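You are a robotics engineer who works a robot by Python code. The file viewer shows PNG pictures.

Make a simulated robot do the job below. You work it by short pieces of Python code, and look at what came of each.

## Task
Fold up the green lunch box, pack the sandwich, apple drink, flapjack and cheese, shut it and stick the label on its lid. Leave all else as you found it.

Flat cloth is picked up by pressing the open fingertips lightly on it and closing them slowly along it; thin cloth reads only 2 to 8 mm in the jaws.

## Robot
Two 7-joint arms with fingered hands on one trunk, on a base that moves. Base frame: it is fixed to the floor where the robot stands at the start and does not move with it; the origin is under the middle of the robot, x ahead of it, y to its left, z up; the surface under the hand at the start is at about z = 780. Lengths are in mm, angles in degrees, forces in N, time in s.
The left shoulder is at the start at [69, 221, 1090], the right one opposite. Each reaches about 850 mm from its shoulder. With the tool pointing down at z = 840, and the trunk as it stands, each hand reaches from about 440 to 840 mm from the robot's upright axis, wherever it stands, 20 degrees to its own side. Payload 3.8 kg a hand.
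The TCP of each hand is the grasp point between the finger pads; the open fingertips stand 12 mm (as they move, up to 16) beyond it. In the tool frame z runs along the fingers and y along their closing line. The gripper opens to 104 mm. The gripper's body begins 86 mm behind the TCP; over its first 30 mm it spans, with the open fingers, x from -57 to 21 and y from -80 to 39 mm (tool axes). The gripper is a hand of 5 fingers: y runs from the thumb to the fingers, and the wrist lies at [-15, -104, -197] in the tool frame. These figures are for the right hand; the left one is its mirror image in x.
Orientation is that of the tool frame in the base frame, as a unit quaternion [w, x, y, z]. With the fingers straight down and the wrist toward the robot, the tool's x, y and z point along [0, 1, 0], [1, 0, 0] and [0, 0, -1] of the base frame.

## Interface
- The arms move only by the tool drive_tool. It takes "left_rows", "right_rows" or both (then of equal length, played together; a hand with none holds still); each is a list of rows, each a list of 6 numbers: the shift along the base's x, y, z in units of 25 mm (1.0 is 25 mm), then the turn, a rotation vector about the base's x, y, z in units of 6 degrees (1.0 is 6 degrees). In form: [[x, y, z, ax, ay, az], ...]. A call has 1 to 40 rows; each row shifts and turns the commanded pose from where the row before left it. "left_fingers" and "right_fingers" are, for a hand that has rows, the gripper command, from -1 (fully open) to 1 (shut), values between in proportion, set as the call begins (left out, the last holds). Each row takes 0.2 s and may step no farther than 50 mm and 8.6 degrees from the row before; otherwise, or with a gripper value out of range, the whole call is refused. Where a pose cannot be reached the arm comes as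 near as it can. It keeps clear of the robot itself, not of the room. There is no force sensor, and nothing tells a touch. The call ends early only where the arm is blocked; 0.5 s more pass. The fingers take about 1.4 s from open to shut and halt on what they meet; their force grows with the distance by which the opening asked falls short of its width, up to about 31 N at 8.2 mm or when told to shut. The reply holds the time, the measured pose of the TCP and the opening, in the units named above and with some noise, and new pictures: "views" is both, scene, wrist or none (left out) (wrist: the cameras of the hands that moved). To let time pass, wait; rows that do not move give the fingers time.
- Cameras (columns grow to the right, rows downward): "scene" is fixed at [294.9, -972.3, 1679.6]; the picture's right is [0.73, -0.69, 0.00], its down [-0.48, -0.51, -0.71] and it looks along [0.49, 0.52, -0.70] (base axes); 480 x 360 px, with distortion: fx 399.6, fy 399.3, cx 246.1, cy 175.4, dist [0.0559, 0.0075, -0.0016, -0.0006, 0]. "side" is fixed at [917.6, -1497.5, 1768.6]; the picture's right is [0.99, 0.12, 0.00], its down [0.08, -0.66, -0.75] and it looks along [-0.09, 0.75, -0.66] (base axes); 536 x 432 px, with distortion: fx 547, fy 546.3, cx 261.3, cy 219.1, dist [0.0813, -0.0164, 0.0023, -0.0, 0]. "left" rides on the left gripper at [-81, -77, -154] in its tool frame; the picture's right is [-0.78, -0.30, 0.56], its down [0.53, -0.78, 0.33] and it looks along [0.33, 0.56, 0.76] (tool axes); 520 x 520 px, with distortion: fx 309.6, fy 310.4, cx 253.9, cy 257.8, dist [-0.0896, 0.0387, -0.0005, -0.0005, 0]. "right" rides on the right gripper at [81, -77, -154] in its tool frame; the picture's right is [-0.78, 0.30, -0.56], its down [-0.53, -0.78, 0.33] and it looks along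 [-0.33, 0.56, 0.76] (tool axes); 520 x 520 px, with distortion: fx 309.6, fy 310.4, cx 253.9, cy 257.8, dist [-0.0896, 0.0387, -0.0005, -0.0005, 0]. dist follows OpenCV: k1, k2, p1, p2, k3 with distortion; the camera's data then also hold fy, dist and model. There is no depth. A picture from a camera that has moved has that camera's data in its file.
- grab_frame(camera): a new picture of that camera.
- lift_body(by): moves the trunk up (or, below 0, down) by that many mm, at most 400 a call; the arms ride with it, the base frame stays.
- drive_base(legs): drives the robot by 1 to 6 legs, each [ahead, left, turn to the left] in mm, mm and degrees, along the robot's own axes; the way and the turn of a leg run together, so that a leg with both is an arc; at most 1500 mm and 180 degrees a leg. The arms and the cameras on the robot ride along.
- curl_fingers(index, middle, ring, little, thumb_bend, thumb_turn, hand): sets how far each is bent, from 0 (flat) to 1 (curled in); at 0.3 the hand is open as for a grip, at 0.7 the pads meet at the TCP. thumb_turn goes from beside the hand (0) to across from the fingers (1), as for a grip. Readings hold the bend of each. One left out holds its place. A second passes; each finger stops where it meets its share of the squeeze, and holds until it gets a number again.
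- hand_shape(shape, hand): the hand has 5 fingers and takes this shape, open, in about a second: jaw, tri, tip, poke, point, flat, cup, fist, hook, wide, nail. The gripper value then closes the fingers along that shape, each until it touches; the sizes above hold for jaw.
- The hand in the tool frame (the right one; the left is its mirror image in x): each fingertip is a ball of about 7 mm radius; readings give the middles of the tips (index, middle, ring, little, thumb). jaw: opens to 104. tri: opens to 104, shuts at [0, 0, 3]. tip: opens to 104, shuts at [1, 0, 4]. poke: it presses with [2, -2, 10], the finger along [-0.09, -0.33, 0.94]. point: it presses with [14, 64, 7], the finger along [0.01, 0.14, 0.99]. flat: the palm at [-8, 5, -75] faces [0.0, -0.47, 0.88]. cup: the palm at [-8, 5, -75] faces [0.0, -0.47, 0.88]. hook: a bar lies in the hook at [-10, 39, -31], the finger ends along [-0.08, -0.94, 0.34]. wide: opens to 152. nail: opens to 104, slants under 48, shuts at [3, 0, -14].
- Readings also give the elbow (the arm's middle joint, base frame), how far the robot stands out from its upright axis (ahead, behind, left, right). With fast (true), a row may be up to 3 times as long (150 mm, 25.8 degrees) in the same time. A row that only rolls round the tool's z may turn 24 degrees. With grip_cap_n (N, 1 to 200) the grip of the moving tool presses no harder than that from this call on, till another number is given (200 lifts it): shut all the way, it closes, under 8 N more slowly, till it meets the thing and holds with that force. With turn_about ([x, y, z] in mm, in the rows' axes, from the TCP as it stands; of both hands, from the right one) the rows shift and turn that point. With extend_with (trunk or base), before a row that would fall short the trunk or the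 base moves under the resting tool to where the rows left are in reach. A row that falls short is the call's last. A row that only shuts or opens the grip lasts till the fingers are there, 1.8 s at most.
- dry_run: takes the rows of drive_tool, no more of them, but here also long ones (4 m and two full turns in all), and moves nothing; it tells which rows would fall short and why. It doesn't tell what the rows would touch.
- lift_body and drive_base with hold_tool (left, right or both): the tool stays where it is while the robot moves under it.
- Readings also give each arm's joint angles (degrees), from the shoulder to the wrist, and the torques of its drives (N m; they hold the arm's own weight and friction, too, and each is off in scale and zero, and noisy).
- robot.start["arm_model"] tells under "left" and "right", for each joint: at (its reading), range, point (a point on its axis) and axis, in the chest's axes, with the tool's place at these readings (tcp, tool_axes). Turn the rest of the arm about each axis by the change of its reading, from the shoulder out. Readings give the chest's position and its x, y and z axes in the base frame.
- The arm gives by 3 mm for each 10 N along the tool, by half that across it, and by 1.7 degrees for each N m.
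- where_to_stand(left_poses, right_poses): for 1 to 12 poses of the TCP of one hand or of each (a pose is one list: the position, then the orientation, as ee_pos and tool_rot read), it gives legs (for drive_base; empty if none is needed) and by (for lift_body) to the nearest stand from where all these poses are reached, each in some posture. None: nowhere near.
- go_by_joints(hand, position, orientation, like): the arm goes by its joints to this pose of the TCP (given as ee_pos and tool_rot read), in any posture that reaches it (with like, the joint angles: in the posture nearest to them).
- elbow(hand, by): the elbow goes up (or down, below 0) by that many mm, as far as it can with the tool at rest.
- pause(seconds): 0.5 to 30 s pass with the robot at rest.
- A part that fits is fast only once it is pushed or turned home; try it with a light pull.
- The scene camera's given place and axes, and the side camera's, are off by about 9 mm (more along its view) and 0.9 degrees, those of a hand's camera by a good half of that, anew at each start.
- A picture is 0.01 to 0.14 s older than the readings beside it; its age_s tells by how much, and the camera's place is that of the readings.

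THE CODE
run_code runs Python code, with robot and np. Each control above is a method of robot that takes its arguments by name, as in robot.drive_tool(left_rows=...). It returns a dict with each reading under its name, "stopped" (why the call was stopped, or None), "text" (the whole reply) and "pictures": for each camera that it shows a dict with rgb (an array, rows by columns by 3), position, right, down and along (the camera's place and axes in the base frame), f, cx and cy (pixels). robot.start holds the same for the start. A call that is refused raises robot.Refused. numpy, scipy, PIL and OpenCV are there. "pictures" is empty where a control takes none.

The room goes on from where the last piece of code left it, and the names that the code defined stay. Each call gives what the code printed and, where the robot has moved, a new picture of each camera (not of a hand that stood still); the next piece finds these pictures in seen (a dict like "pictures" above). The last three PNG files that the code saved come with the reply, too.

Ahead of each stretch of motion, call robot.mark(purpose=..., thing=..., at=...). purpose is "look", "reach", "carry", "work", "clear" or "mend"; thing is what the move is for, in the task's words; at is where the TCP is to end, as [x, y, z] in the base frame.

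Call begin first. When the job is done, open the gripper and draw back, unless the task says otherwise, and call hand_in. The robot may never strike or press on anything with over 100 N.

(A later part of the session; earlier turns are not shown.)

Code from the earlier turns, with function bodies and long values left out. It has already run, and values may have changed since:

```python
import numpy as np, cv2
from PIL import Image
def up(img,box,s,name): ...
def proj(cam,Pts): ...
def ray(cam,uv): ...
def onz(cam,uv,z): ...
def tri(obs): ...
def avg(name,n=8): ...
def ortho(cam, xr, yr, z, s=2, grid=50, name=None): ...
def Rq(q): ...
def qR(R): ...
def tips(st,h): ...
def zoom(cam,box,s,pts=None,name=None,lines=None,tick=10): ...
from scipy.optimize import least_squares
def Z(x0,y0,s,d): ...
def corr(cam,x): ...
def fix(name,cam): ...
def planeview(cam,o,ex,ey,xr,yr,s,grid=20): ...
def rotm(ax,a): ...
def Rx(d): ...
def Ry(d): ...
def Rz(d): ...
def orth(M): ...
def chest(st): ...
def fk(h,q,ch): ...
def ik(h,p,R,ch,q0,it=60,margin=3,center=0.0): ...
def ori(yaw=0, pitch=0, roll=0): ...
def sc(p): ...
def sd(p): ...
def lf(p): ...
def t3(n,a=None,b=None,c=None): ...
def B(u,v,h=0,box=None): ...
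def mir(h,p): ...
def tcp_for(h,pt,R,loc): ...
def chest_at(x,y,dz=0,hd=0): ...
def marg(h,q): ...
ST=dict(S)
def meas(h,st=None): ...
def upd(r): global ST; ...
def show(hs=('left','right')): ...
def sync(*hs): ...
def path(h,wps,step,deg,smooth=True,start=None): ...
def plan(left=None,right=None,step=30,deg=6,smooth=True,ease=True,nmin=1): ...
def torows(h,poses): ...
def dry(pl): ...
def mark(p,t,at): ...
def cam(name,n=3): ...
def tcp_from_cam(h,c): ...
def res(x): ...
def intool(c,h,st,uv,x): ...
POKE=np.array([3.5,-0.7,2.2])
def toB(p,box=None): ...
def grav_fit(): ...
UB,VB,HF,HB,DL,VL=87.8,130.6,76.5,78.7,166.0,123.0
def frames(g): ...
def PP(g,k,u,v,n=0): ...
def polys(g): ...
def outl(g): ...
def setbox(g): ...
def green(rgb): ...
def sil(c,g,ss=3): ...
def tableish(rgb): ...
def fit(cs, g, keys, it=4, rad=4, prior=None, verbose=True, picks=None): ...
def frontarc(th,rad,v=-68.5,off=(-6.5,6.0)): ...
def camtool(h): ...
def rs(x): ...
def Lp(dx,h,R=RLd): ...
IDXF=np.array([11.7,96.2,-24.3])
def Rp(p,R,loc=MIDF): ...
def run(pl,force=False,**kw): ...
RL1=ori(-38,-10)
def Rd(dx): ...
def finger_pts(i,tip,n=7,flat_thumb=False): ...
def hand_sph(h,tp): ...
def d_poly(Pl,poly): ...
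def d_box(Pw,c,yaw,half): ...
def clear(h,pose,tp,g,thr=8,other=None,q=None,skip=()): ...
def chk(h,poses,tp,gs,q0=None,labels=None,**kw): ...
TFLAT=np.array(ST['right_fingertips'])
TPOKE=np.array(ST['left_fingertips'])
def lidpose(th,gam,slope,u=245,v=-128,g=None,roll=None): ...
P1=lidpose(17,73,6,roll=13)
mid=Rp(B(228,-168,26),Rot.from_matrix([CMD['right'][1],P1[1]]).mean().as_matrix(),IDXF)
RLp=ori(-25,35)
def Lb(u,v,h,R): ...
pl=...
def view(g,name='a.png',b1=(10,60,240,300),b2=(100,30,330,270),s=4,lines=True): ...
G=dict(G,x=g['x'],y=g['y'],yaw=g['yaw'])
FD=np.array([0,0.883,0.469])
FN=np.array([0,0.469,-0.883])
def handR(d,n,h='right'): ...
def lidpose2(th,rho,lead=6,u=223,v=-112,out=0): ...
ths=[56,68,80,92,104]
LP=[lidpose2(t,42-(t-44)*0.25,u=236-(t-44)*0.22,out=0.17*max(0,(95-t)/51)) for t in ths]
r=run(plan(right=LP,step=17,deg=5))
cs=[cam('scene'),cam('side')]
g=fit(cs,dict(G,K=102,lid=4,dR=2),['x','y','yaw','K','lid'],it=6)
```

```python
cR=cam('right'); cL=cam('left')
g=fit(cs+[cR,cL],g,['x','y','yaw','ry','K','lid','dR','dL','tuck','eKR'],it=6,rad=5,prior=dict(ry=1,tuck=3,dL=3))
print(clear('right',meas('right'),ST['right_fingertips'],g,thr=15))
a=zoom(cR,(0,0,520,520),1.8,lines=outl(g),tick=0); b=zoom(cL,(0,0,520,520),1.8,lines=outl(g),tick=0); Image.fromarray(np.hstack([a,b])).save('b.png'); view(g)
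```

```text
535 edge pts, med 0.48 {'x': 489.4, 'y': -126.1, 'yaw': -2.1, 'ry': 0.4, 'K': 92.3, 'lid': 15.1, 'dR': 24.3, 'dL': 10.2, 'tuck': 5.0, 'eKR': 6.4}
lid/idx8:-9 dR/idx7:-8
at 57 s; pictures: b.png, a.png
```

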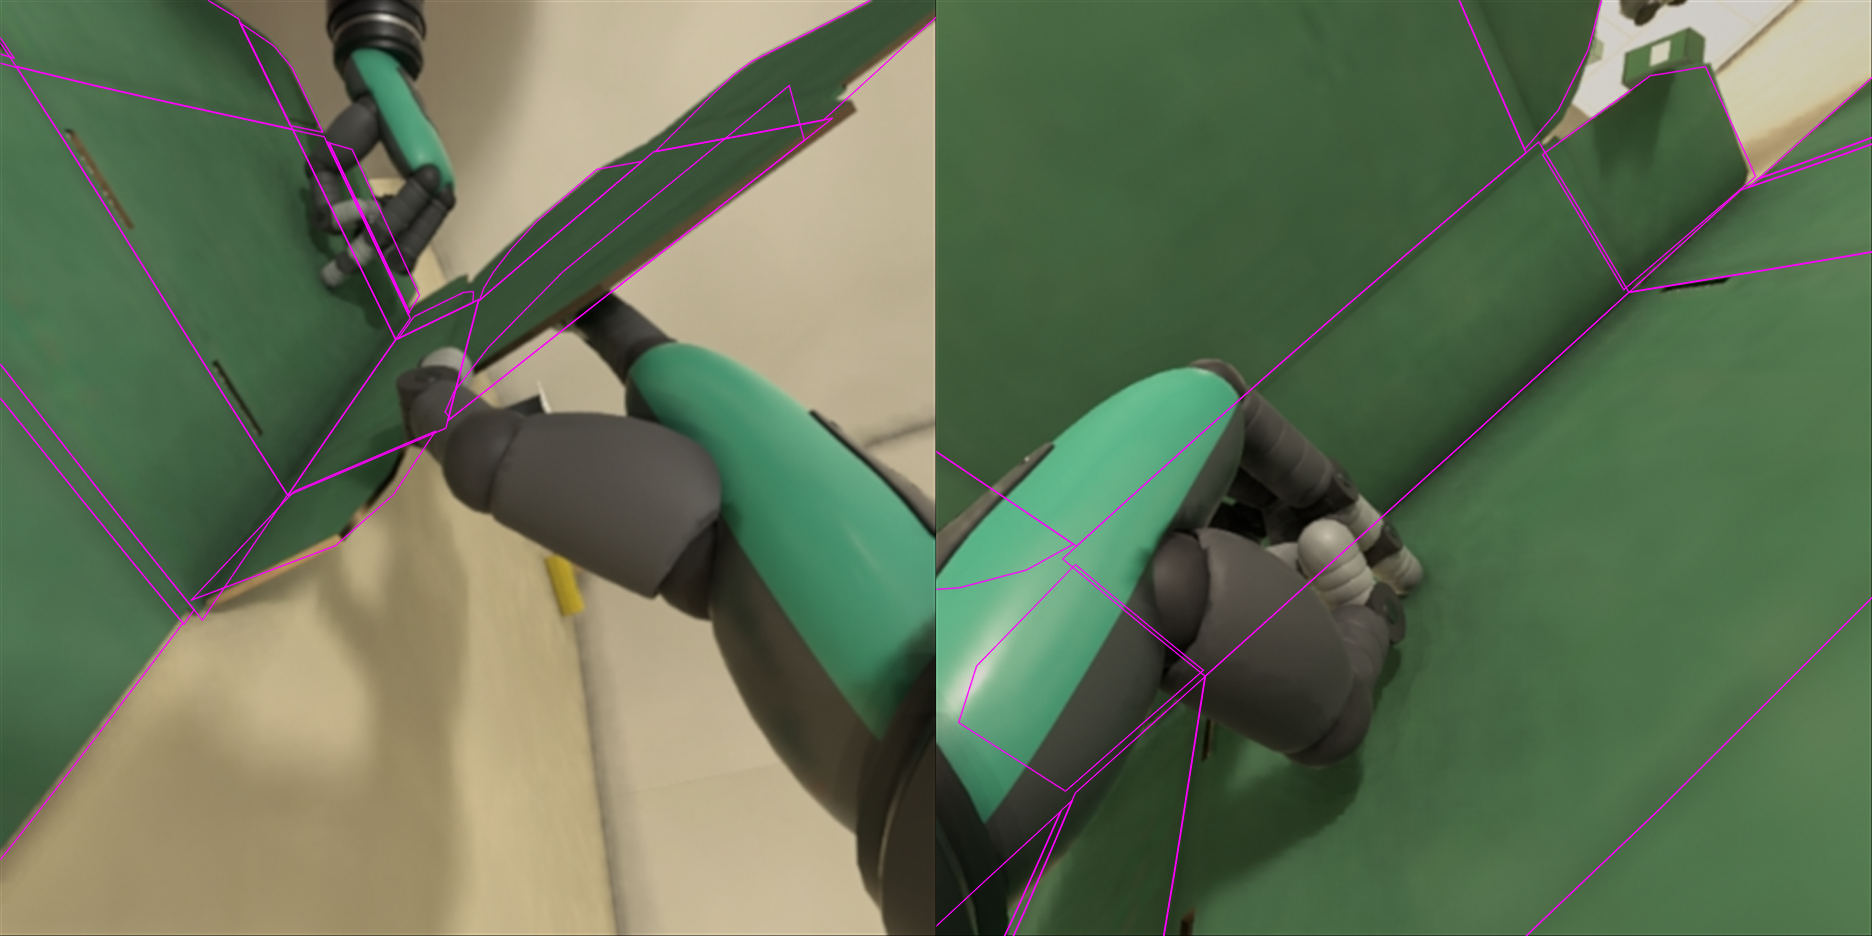

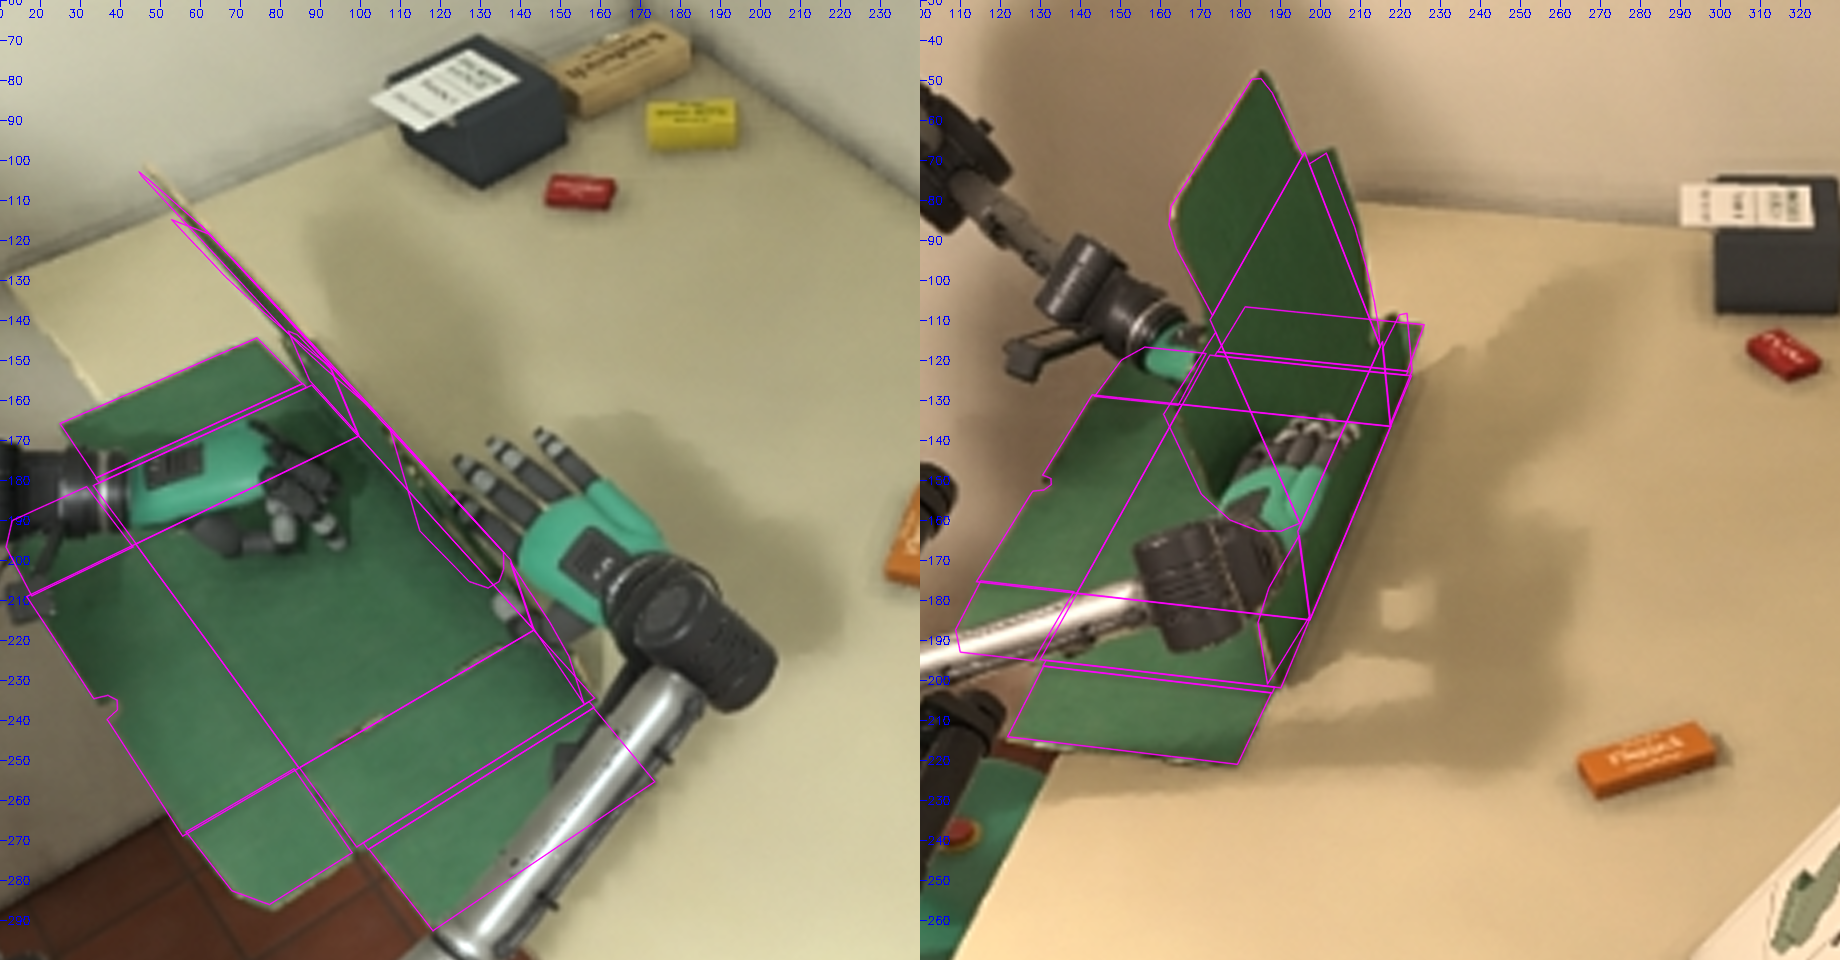

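```python
LP=[lidpose2(95,27,v=-114),lidpose2(86,27,v=-120),lidpose2(77,27,v=-128)]
mark('clear','green lunch box, back wall',LP[-1][0]); r=run(plan(right=LP,step=14)); show(['right']); print(ST['right_fingertips'],ST['right_bend'])
cs=[cam('scene'),cam('side')]; cR=cam('right'); cL=cam('left')
g=fit(cs,dict(G,x=489.5,y=-128,yaw=-2.1,K=84,lid=1),['x','y','yaw','K','lid'],it=8)
a=zoom(cR,(0,0,520,520),1.8,lines=outl(g),tick=0); b=zoom(cL,(0,0,520,520),1.8,lines=outl(g),tick=0); Image.fromarray(np.hstack([a,b])).save('b.png'); view(g)
```

```text
right tcp [ 660.1 -332.   856.3] err [-0.1 -2.9  0.4] rot err [-0.1  0.2  0. ] w 61.1 fingers bend [0.01, 0.0, 0.0, 0.0, 0.99, 0.29] 
   q [56.4, 29.6, -15.2, 61.4, 100.9, -89.7, -105.3] tq [15.88, 3.87, 4.73, 5.52, 1.24, 0.08, 0.12] elb [307.9, -495.8, 925.7]
[[10.5, 96.1, -25.2], [-10.3, 108.3, -20.5], [-33.1, 98.0, -23.8], [-54.7, 75.1, -36.4], [44.6, 28.2, -29.1]] [0.01, 0.0, 0.0, 0.0, 0.99, 0.29]
319 edge pts, med 0.26 {'x': 488.6, 'y': -126.3, 'yaw': -2.3, 'K': 70.8, 'lid': 5.4}
at 59 s; pictures: scene, right, side, b.png, a.png
```

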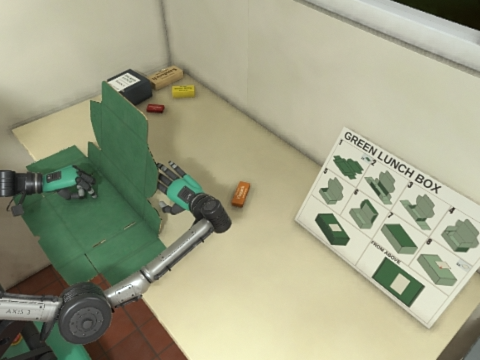

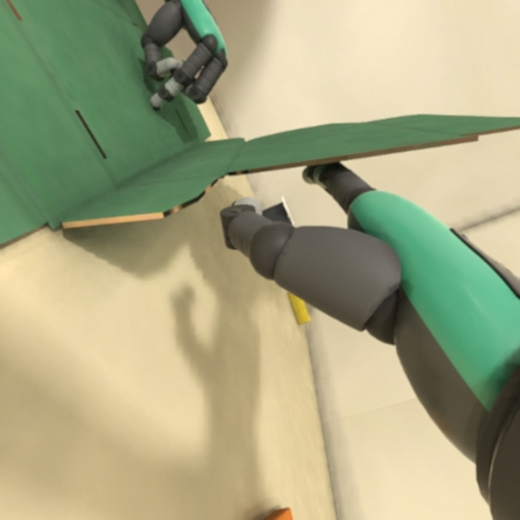

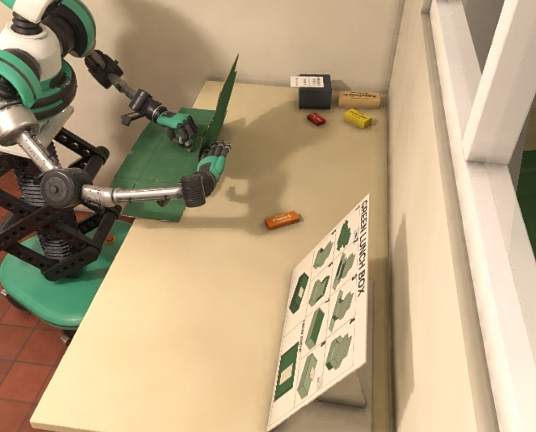

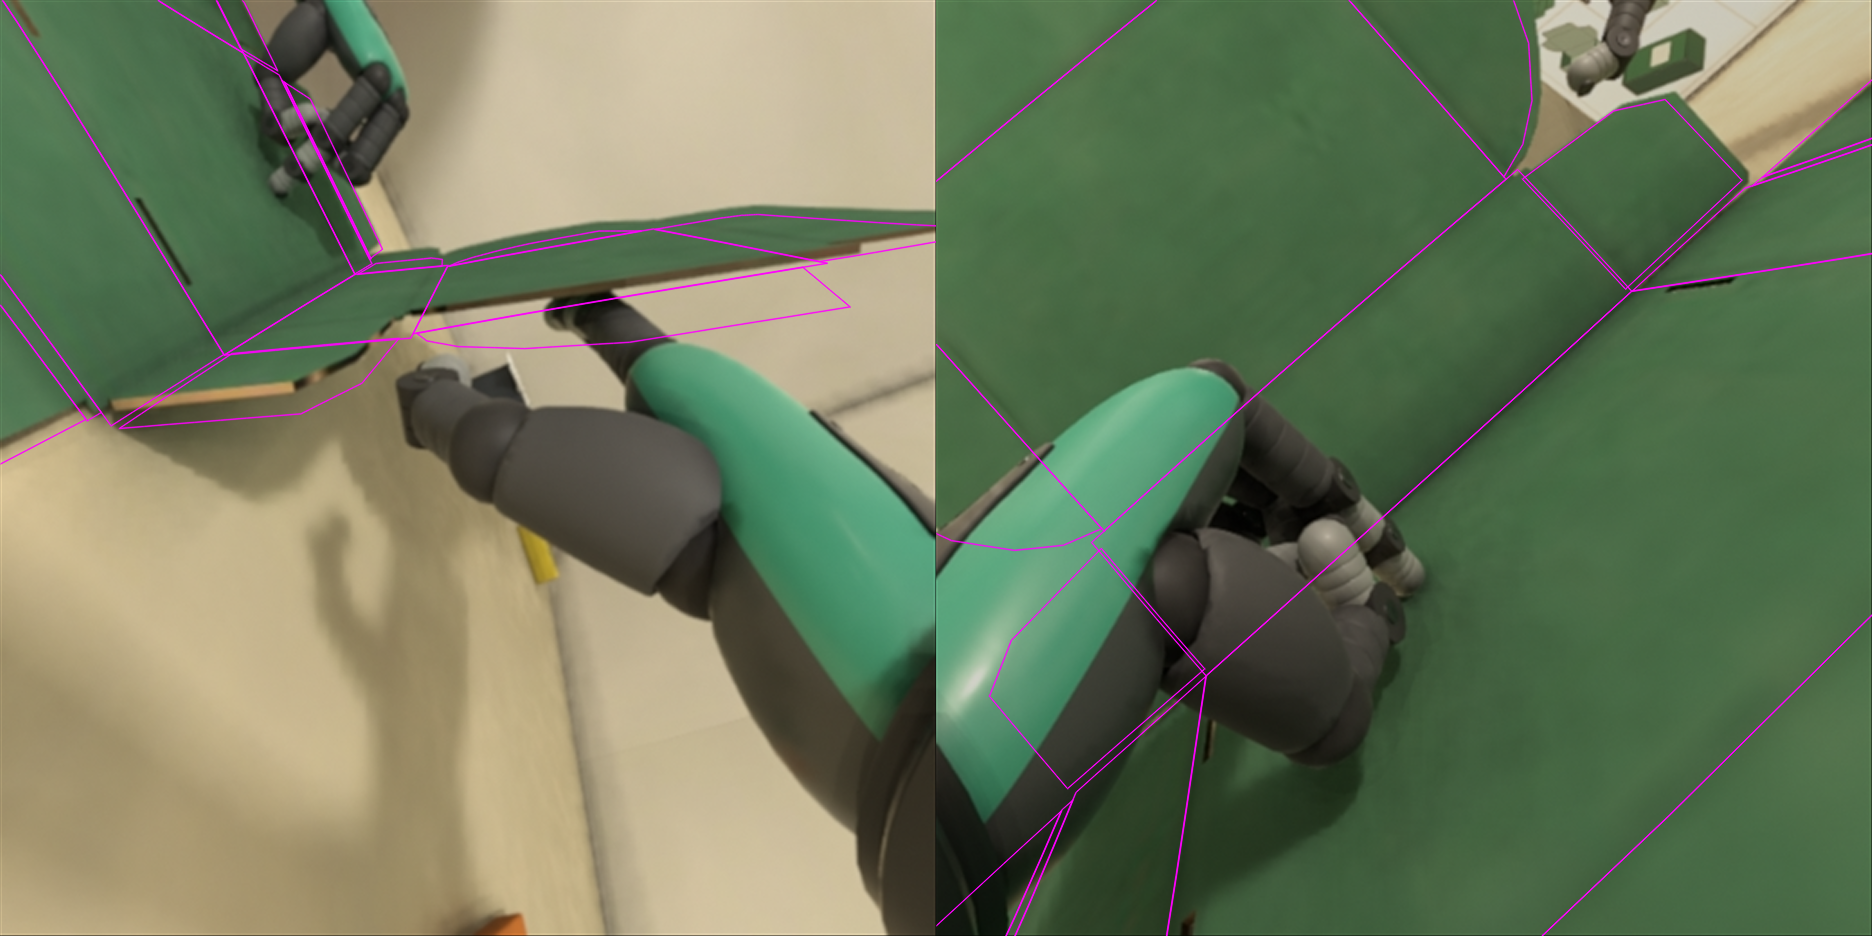

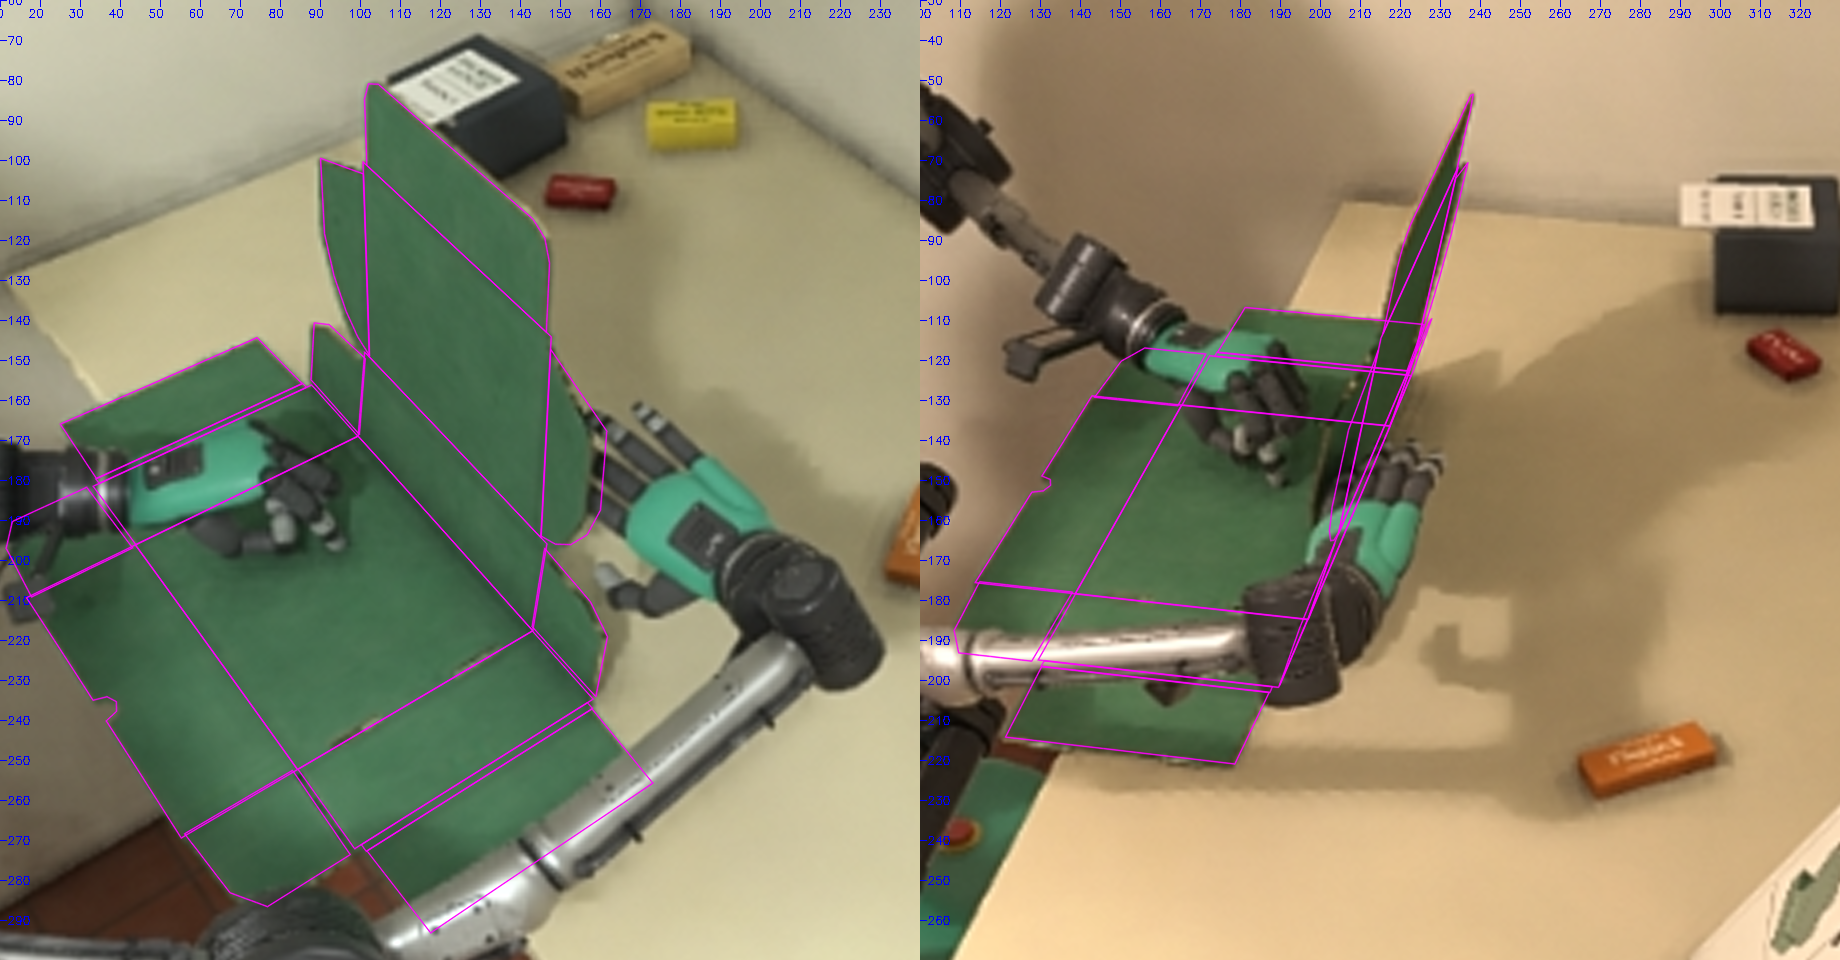

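```python
zoom(cR,(0,90,520,270),3.4,name='a.png',tick=20); zoom(cL,(280,0,520,200),6,name='b.png',tick=20)
a=zoom(cs[0],(75,70,175,245),7); b=zoom(cs[1],(170,45,250,220),7); Image.fromarray(np.hstack([a,b])).save('c.png')
```

```text
at 59 s; pictures: a.png, b.png, c.png
```

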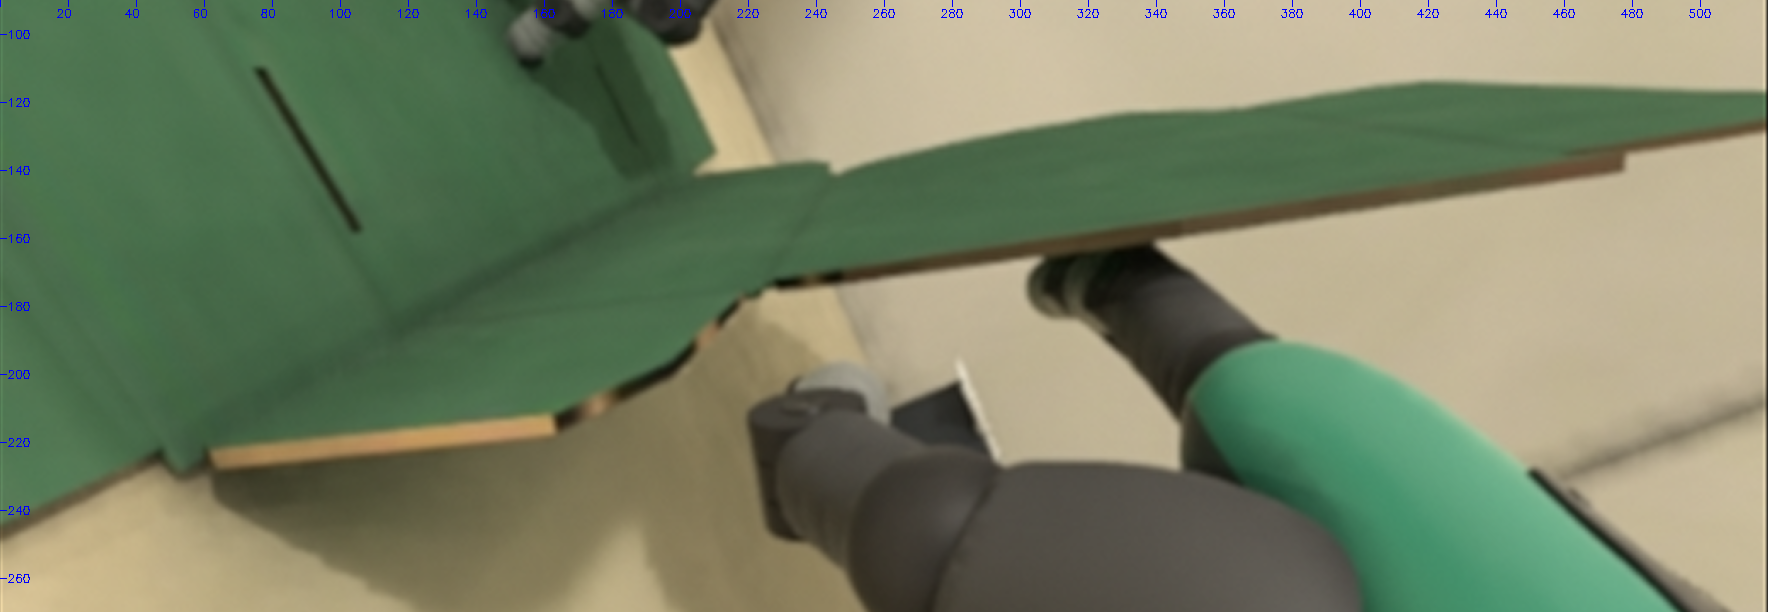

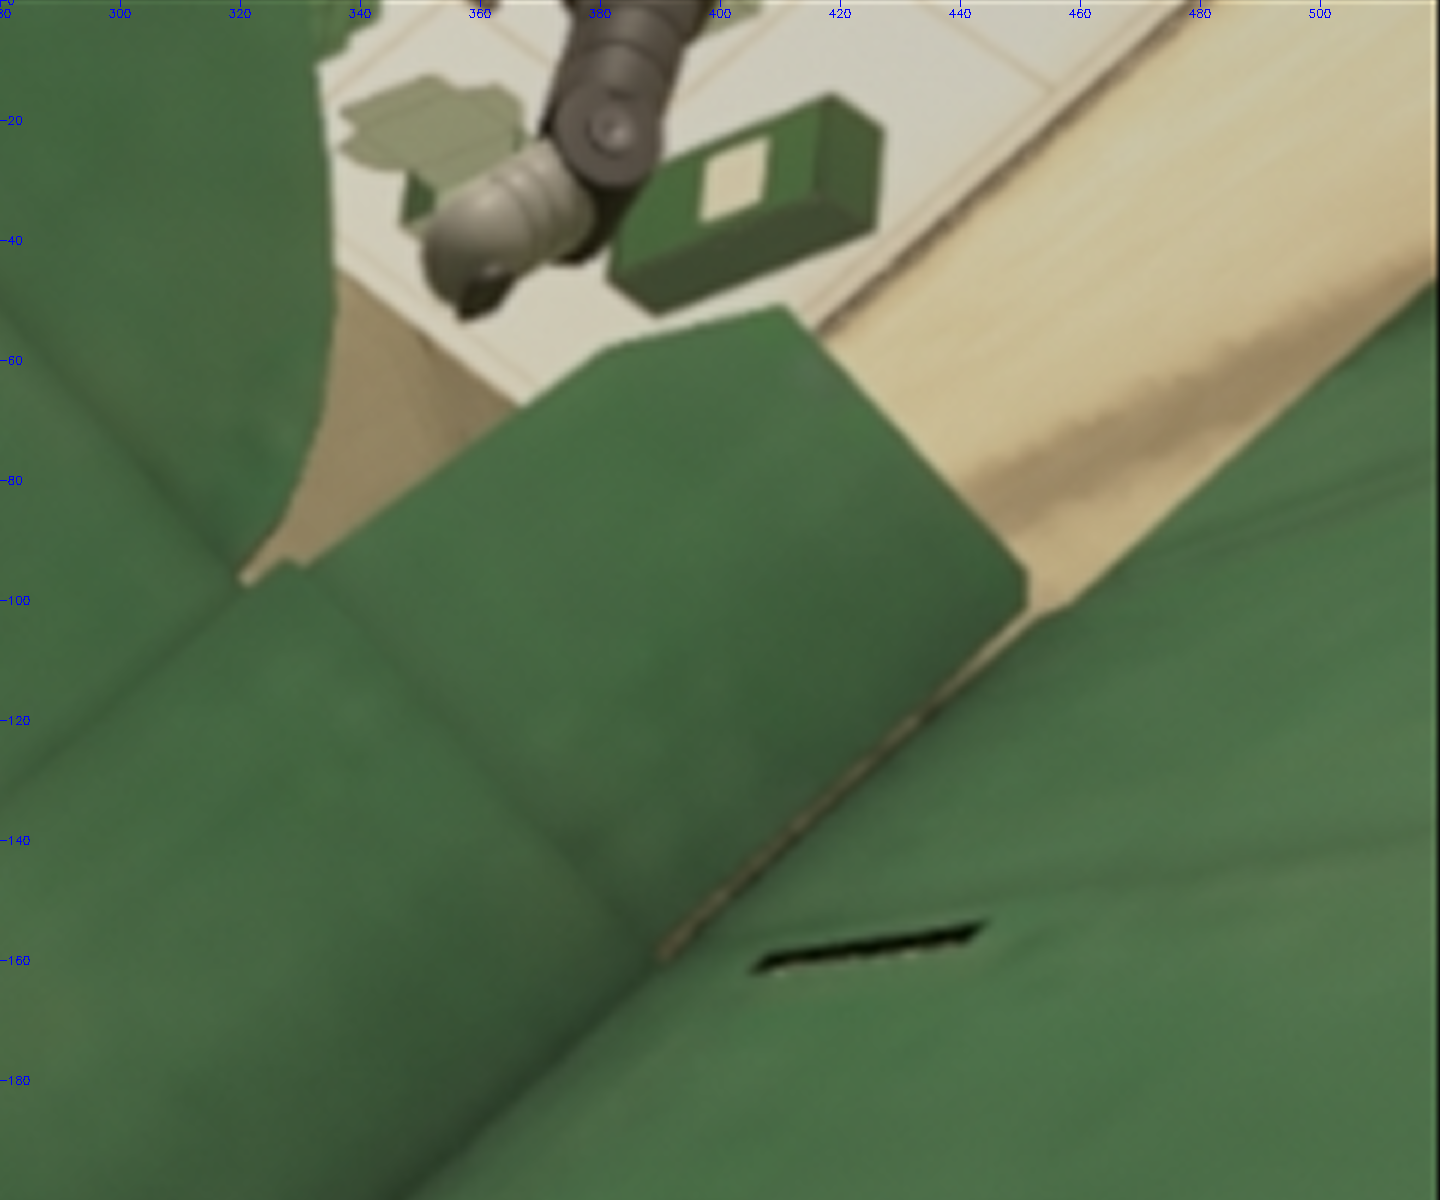

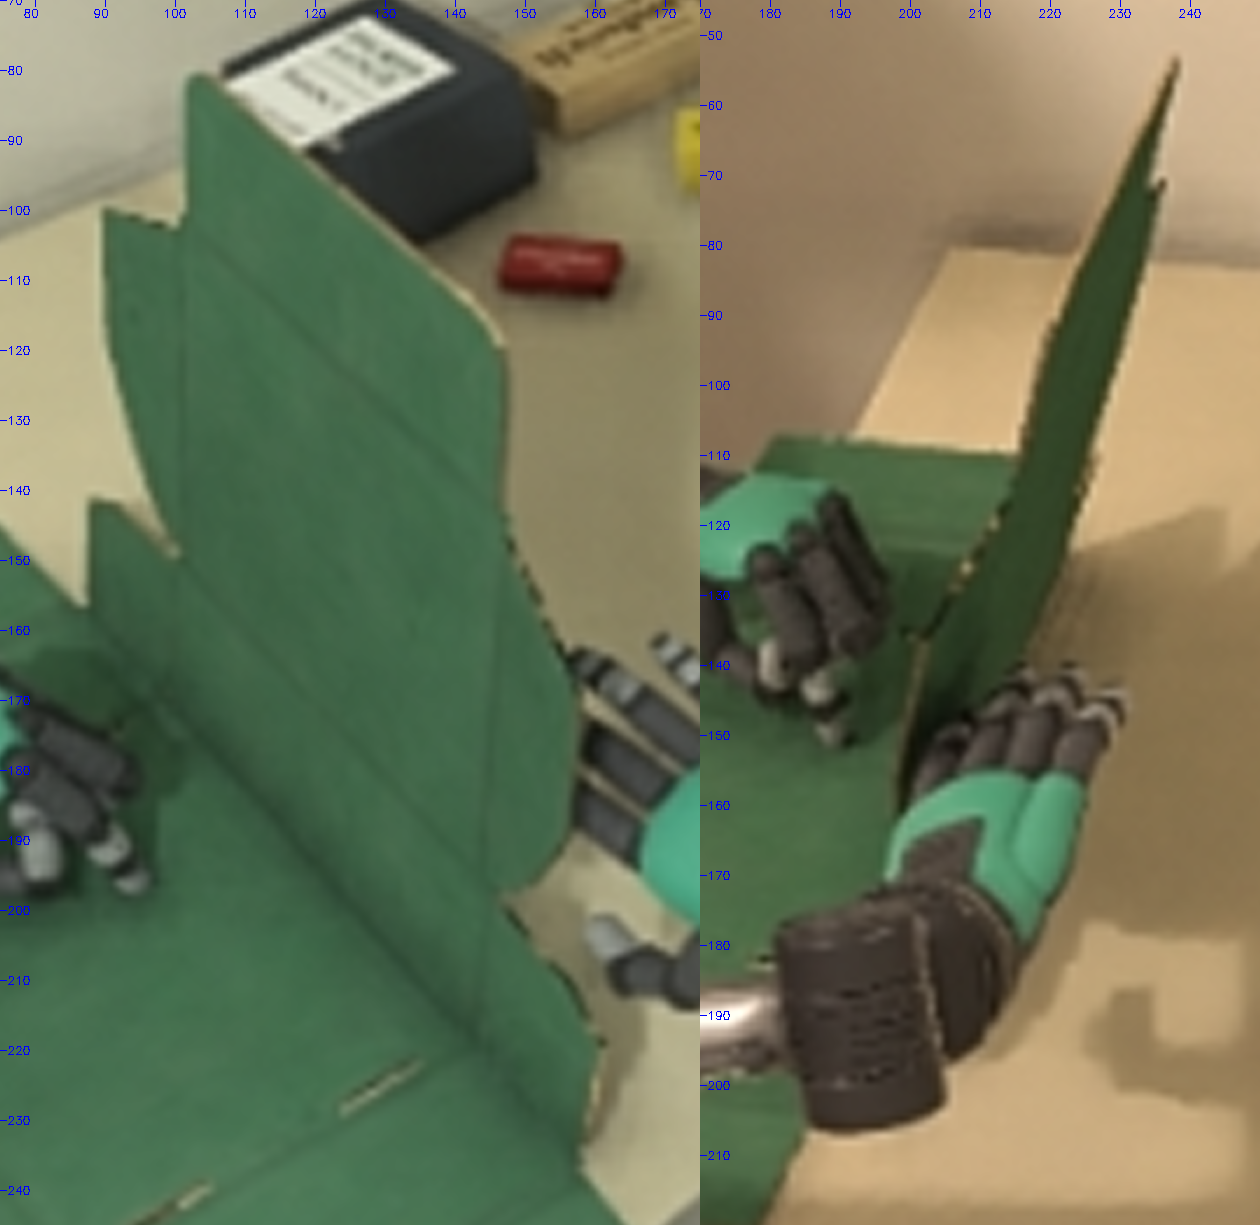

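```python
def pfit(g,keys,picks,prior=None,free=(),verbose=True):
    g0=dict(g)
    def rs(x):
        gg=dict(g); gg.update(zip(keys,x)); Fm=frames(gg); r=[]; n=len(keys); cc={}
        for i,c in enumerate(free): cc[id(c)]=corr(c,np.r_[x[n+3*i:n+3*i+3],0,0,0]); r+=list(x[n+3*i:n+3*i+3]/1.5)
        for c,k,uvn,px in picks:
            uvn=list(uvn)+([1.5] if len(uvn)==2 else [])
            r+=list((proj(cc.get(id(c),c),Fm[k][0]@np.array(uvn,float)+Fm[k][1])-np.array(px))/(1.0 if c['rgb'].shape[0]==520 else 0.5))
        r+=[(gg[k]-g0[k])/(prior or {}).get(k,40) for k in keys]
        return np.array(r)
    s_=least_squares(rs,[g[k] for k in keys]+[0]*3*len(free),loss='soft_l1'); g=dict(g); g.update(zip(keys,map(float,s_.x)))
    if verbose: print({k:round(g[k],1) for k in keys},'cam',s_.x[len(keys):],'\nres',np.hypot(*s_.fun[3*len(free):3*len(free)+2*len(picks)].reshape(-1,2).T))
    return g
def zp(x0,y0,s): return lambda X,Y:(x0+X/s,y0+Y/s)
a=zp(0,90,3.4); b=zp(280,0,6); c_=zp(75,70,7)
pk=[(cR,'eKR',(94.5,-211.5),a(208,450)),(cR,'eKR',(145.8,-211.5),a(552,415)),(cR,'dR',(302.3,-189.5),a(1624,152)),(cR,'eKL',(145.8,211.5),a(812,161)),(cR,'lid',(168,123),a(836,176)),(cR,'base',(45.5,-126.6),a(307,149)),(cR,'IL',(80.2,293),a(716,152)),
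(cL,'eKR',(145.8,-211.5),b(783,304)),(cL,'eKR',(158,-187.5),b(610,346)),(cL,'eKR',(94.5,-211.5),b(1028,572)),(cL,'lid',(167.5,-123),b(243,580)),(cL,'base',(88.5,-130.6),b(662,958)),(cL,'base',(45.5,-126.6),b(868,948)),(cL,'dR',(239,-189.5),b(317,66)),
(cs[0],'dL',(302.3,189.5),c_(103,208)),(cs[0],'eKL',(145.8,211.5),c_(90,500)),(cs[0],'dR',(302.3,-189.5),c_(582,680)),(cs[0],'lid',(168,123),c_(180,555)),(cs[0],'base',(45.5,-126.6),c_(380,1088)),(cs[0],'tuck',(400,105),c_(198,74)),(cs[0],'tuck',(385,-117),c_(505,352)),(cs[1],'tuck',(400,105,0),zp(170,45,7)(1176-700,60))]
g=pfit(dict(g,z=780.8),['x','y','yaw','K','lid','dR','dL','eKR','eKL','tuck'],pk,free=[cR,cL])
print(clear('right',meas('right'),ST['right_fingertips'],g,thr=15)); print(toB(tips(ST,'left')[0],dict(c=[g['x'],g['y']],yaw=g['yaw'])))
```

```text
{'x': 487.9, 'y': -127.8, 'yaw': -1.9, 'K': 71.5, 'lid': 6.3, 'dR': 4.6, 'dL': -5.7, 'eKR': 1.5, 'eKL': -0.6, 'tuck': -8.4} cam [ 0.2  5.1  4.3 -2.7  0.6  0.2] 
res [ 0.4  2.1  0.8  0.9  2.1  0.6  1.3  1.4  1.1  0.3  0.6  1.1  0.9 33.1  0.7  0.4  4.4  1.1  1.4  1.8 10.4  1.4]
lid/idx8:2 dR/idx8:-1
[20.5 30.8  6.8]
at 59 s; pictures: none, as the robot has not moved
```

```python
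G=dict(G,x=488.5,y=-127.5,yaw=-2.0,z=780.8); setbox(G)
def wallpose(th,r,s,rho,lead=9,v=-112,gap=0):
    Rk,tk=frames(dict(G,K=th))['K']; s=np.radians(s)
    d=Rk@np.array([-np.sin(s),np.cos(s),np.tan(np.radians(lead))]); n=Rk@np.array([np.cos(np.radians(rho)),0,np.sin(np.radians(rho))])
    return Rp(tk+Rk@np.array([UB+r,v,-9.-gap]),handR(d,n),IDXF)
spec=[(74,112,14,42,7,-120),(79,90,28,38,8,-114),(87,74,38,32,10,-110),(98,70,42,25,10,-110),(110,70,42,20,10,-110)]
LP=[wallpose(*s) for s in spec]
chk('right',LP,ST['right_fingertips'],[dict(G,K=s[0],lid=4,dR=5) for s in spec],other=('left',meas('left'),ST['left_fingertips']),thr=10)
print(clear('left',meas('left'),ST['left_fingertips'],dict(G,K=112,lid=6),thr=25))
```

```text
0 ok m25(j6) lid/idx8:3 dR/idx8:4
1 ok m26(j6) K/idx8:7 lid/idx8:2 eKR/th8:8 dR/idx7:2
2 ok m29(j6) K/idx8:1 lid/idx7:1 eKR/th8:8 dR/idx6:2
3 ok m36(j6) K/idx8:1 lid/idx7:1 eKR/th8:6 dR/idx6:2
4 ok m34(j4) K/idx8:1 lid/idx7:1 eKR/th8:5 dR/idx6:3
base/idx8:-3 K/mid3:20 lid/ring2:18 table/idx8:-0
at 59 s; pictures: none, as the robot has not moved
```

```python
mark('work','green lunch box, back wall',LP[-1][0]); r=run(plan(right=LP,step=15,deg=5)); show()
cs=[cam('scene',2),cam('side',2)]; cR=cam('right',2); cL=cam('left',2); g=fit(cs,dict(G,K=109,lid=4),['x','y','yaw','K','lid'],it=5); view(g,'b.png')
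g_=dict(g,K=110); zoom(cR,(0,0,520,520),1.8,lines=outl(g_),tick=0,name='c.png')
LP=[wallpose(98,70,42,25,10,-110),wallpose(86,74,38,32,10,-114),wallpose(79,84,34,34,8,-128)]
mark('clear','green lunch box, back wall',LP[-1][0]); r=run(plan(right=LP,step=15,deg=5))
cs=[cam('scene'),cam('side')]; cR=cam('right'); cL=cam('left'); g=fit(cs,dict(G,K=84,lid=4),['x','y','yaw','K','lid'],it=6); view(g)
```

```text
left tcp [510.6 -91.7 791.8] err [1.4 1.  8.8] rot err [-0.4 -0.8 -0.2] w 0.0 poke bend [0.73, 0.93, 0.95, 0.96, 1.0, 1.0] 
   q [11.8, 39.7, -39.3, 130.6, -14.7, -39.7, 46.3] tq [-1.18, 4.25, -1.8, 0.58, 1.4, -1.12, -0.2] elb [128.0, 258.4, 852.4]
right tcp [ 606.7 -322.4  875.4] err [0.4 0.6 0.2] rot err [ 0.2 -0.1 -0.1] w 60.9 fingers bend [0.01, 0.0, 0.0, 0.0, 0.95, 0.32] 
   q [50.6, 46.4, -29.9, 109.8, 68.3, -79.8, -85.6] tq [12.67, 2.73, 6.35, 3.28, 0.59, 0.38, 0.04] elb [261.6, -557.6, 940.8]
402 edge pts, med 0.27 {'x': 483.5, 'y': -126.4, 'yaw': -4.3, 'K': 102.8, 'lid': 2.9}
219 edge pts, med 0.26 {'x': 483.7, 'y': -126.3, 'yaw': -4.1, 'K': 67.5, 'lid': 22.5}
at 65 s; pictures: scene, right, side, b.png, c.png, a.png
```

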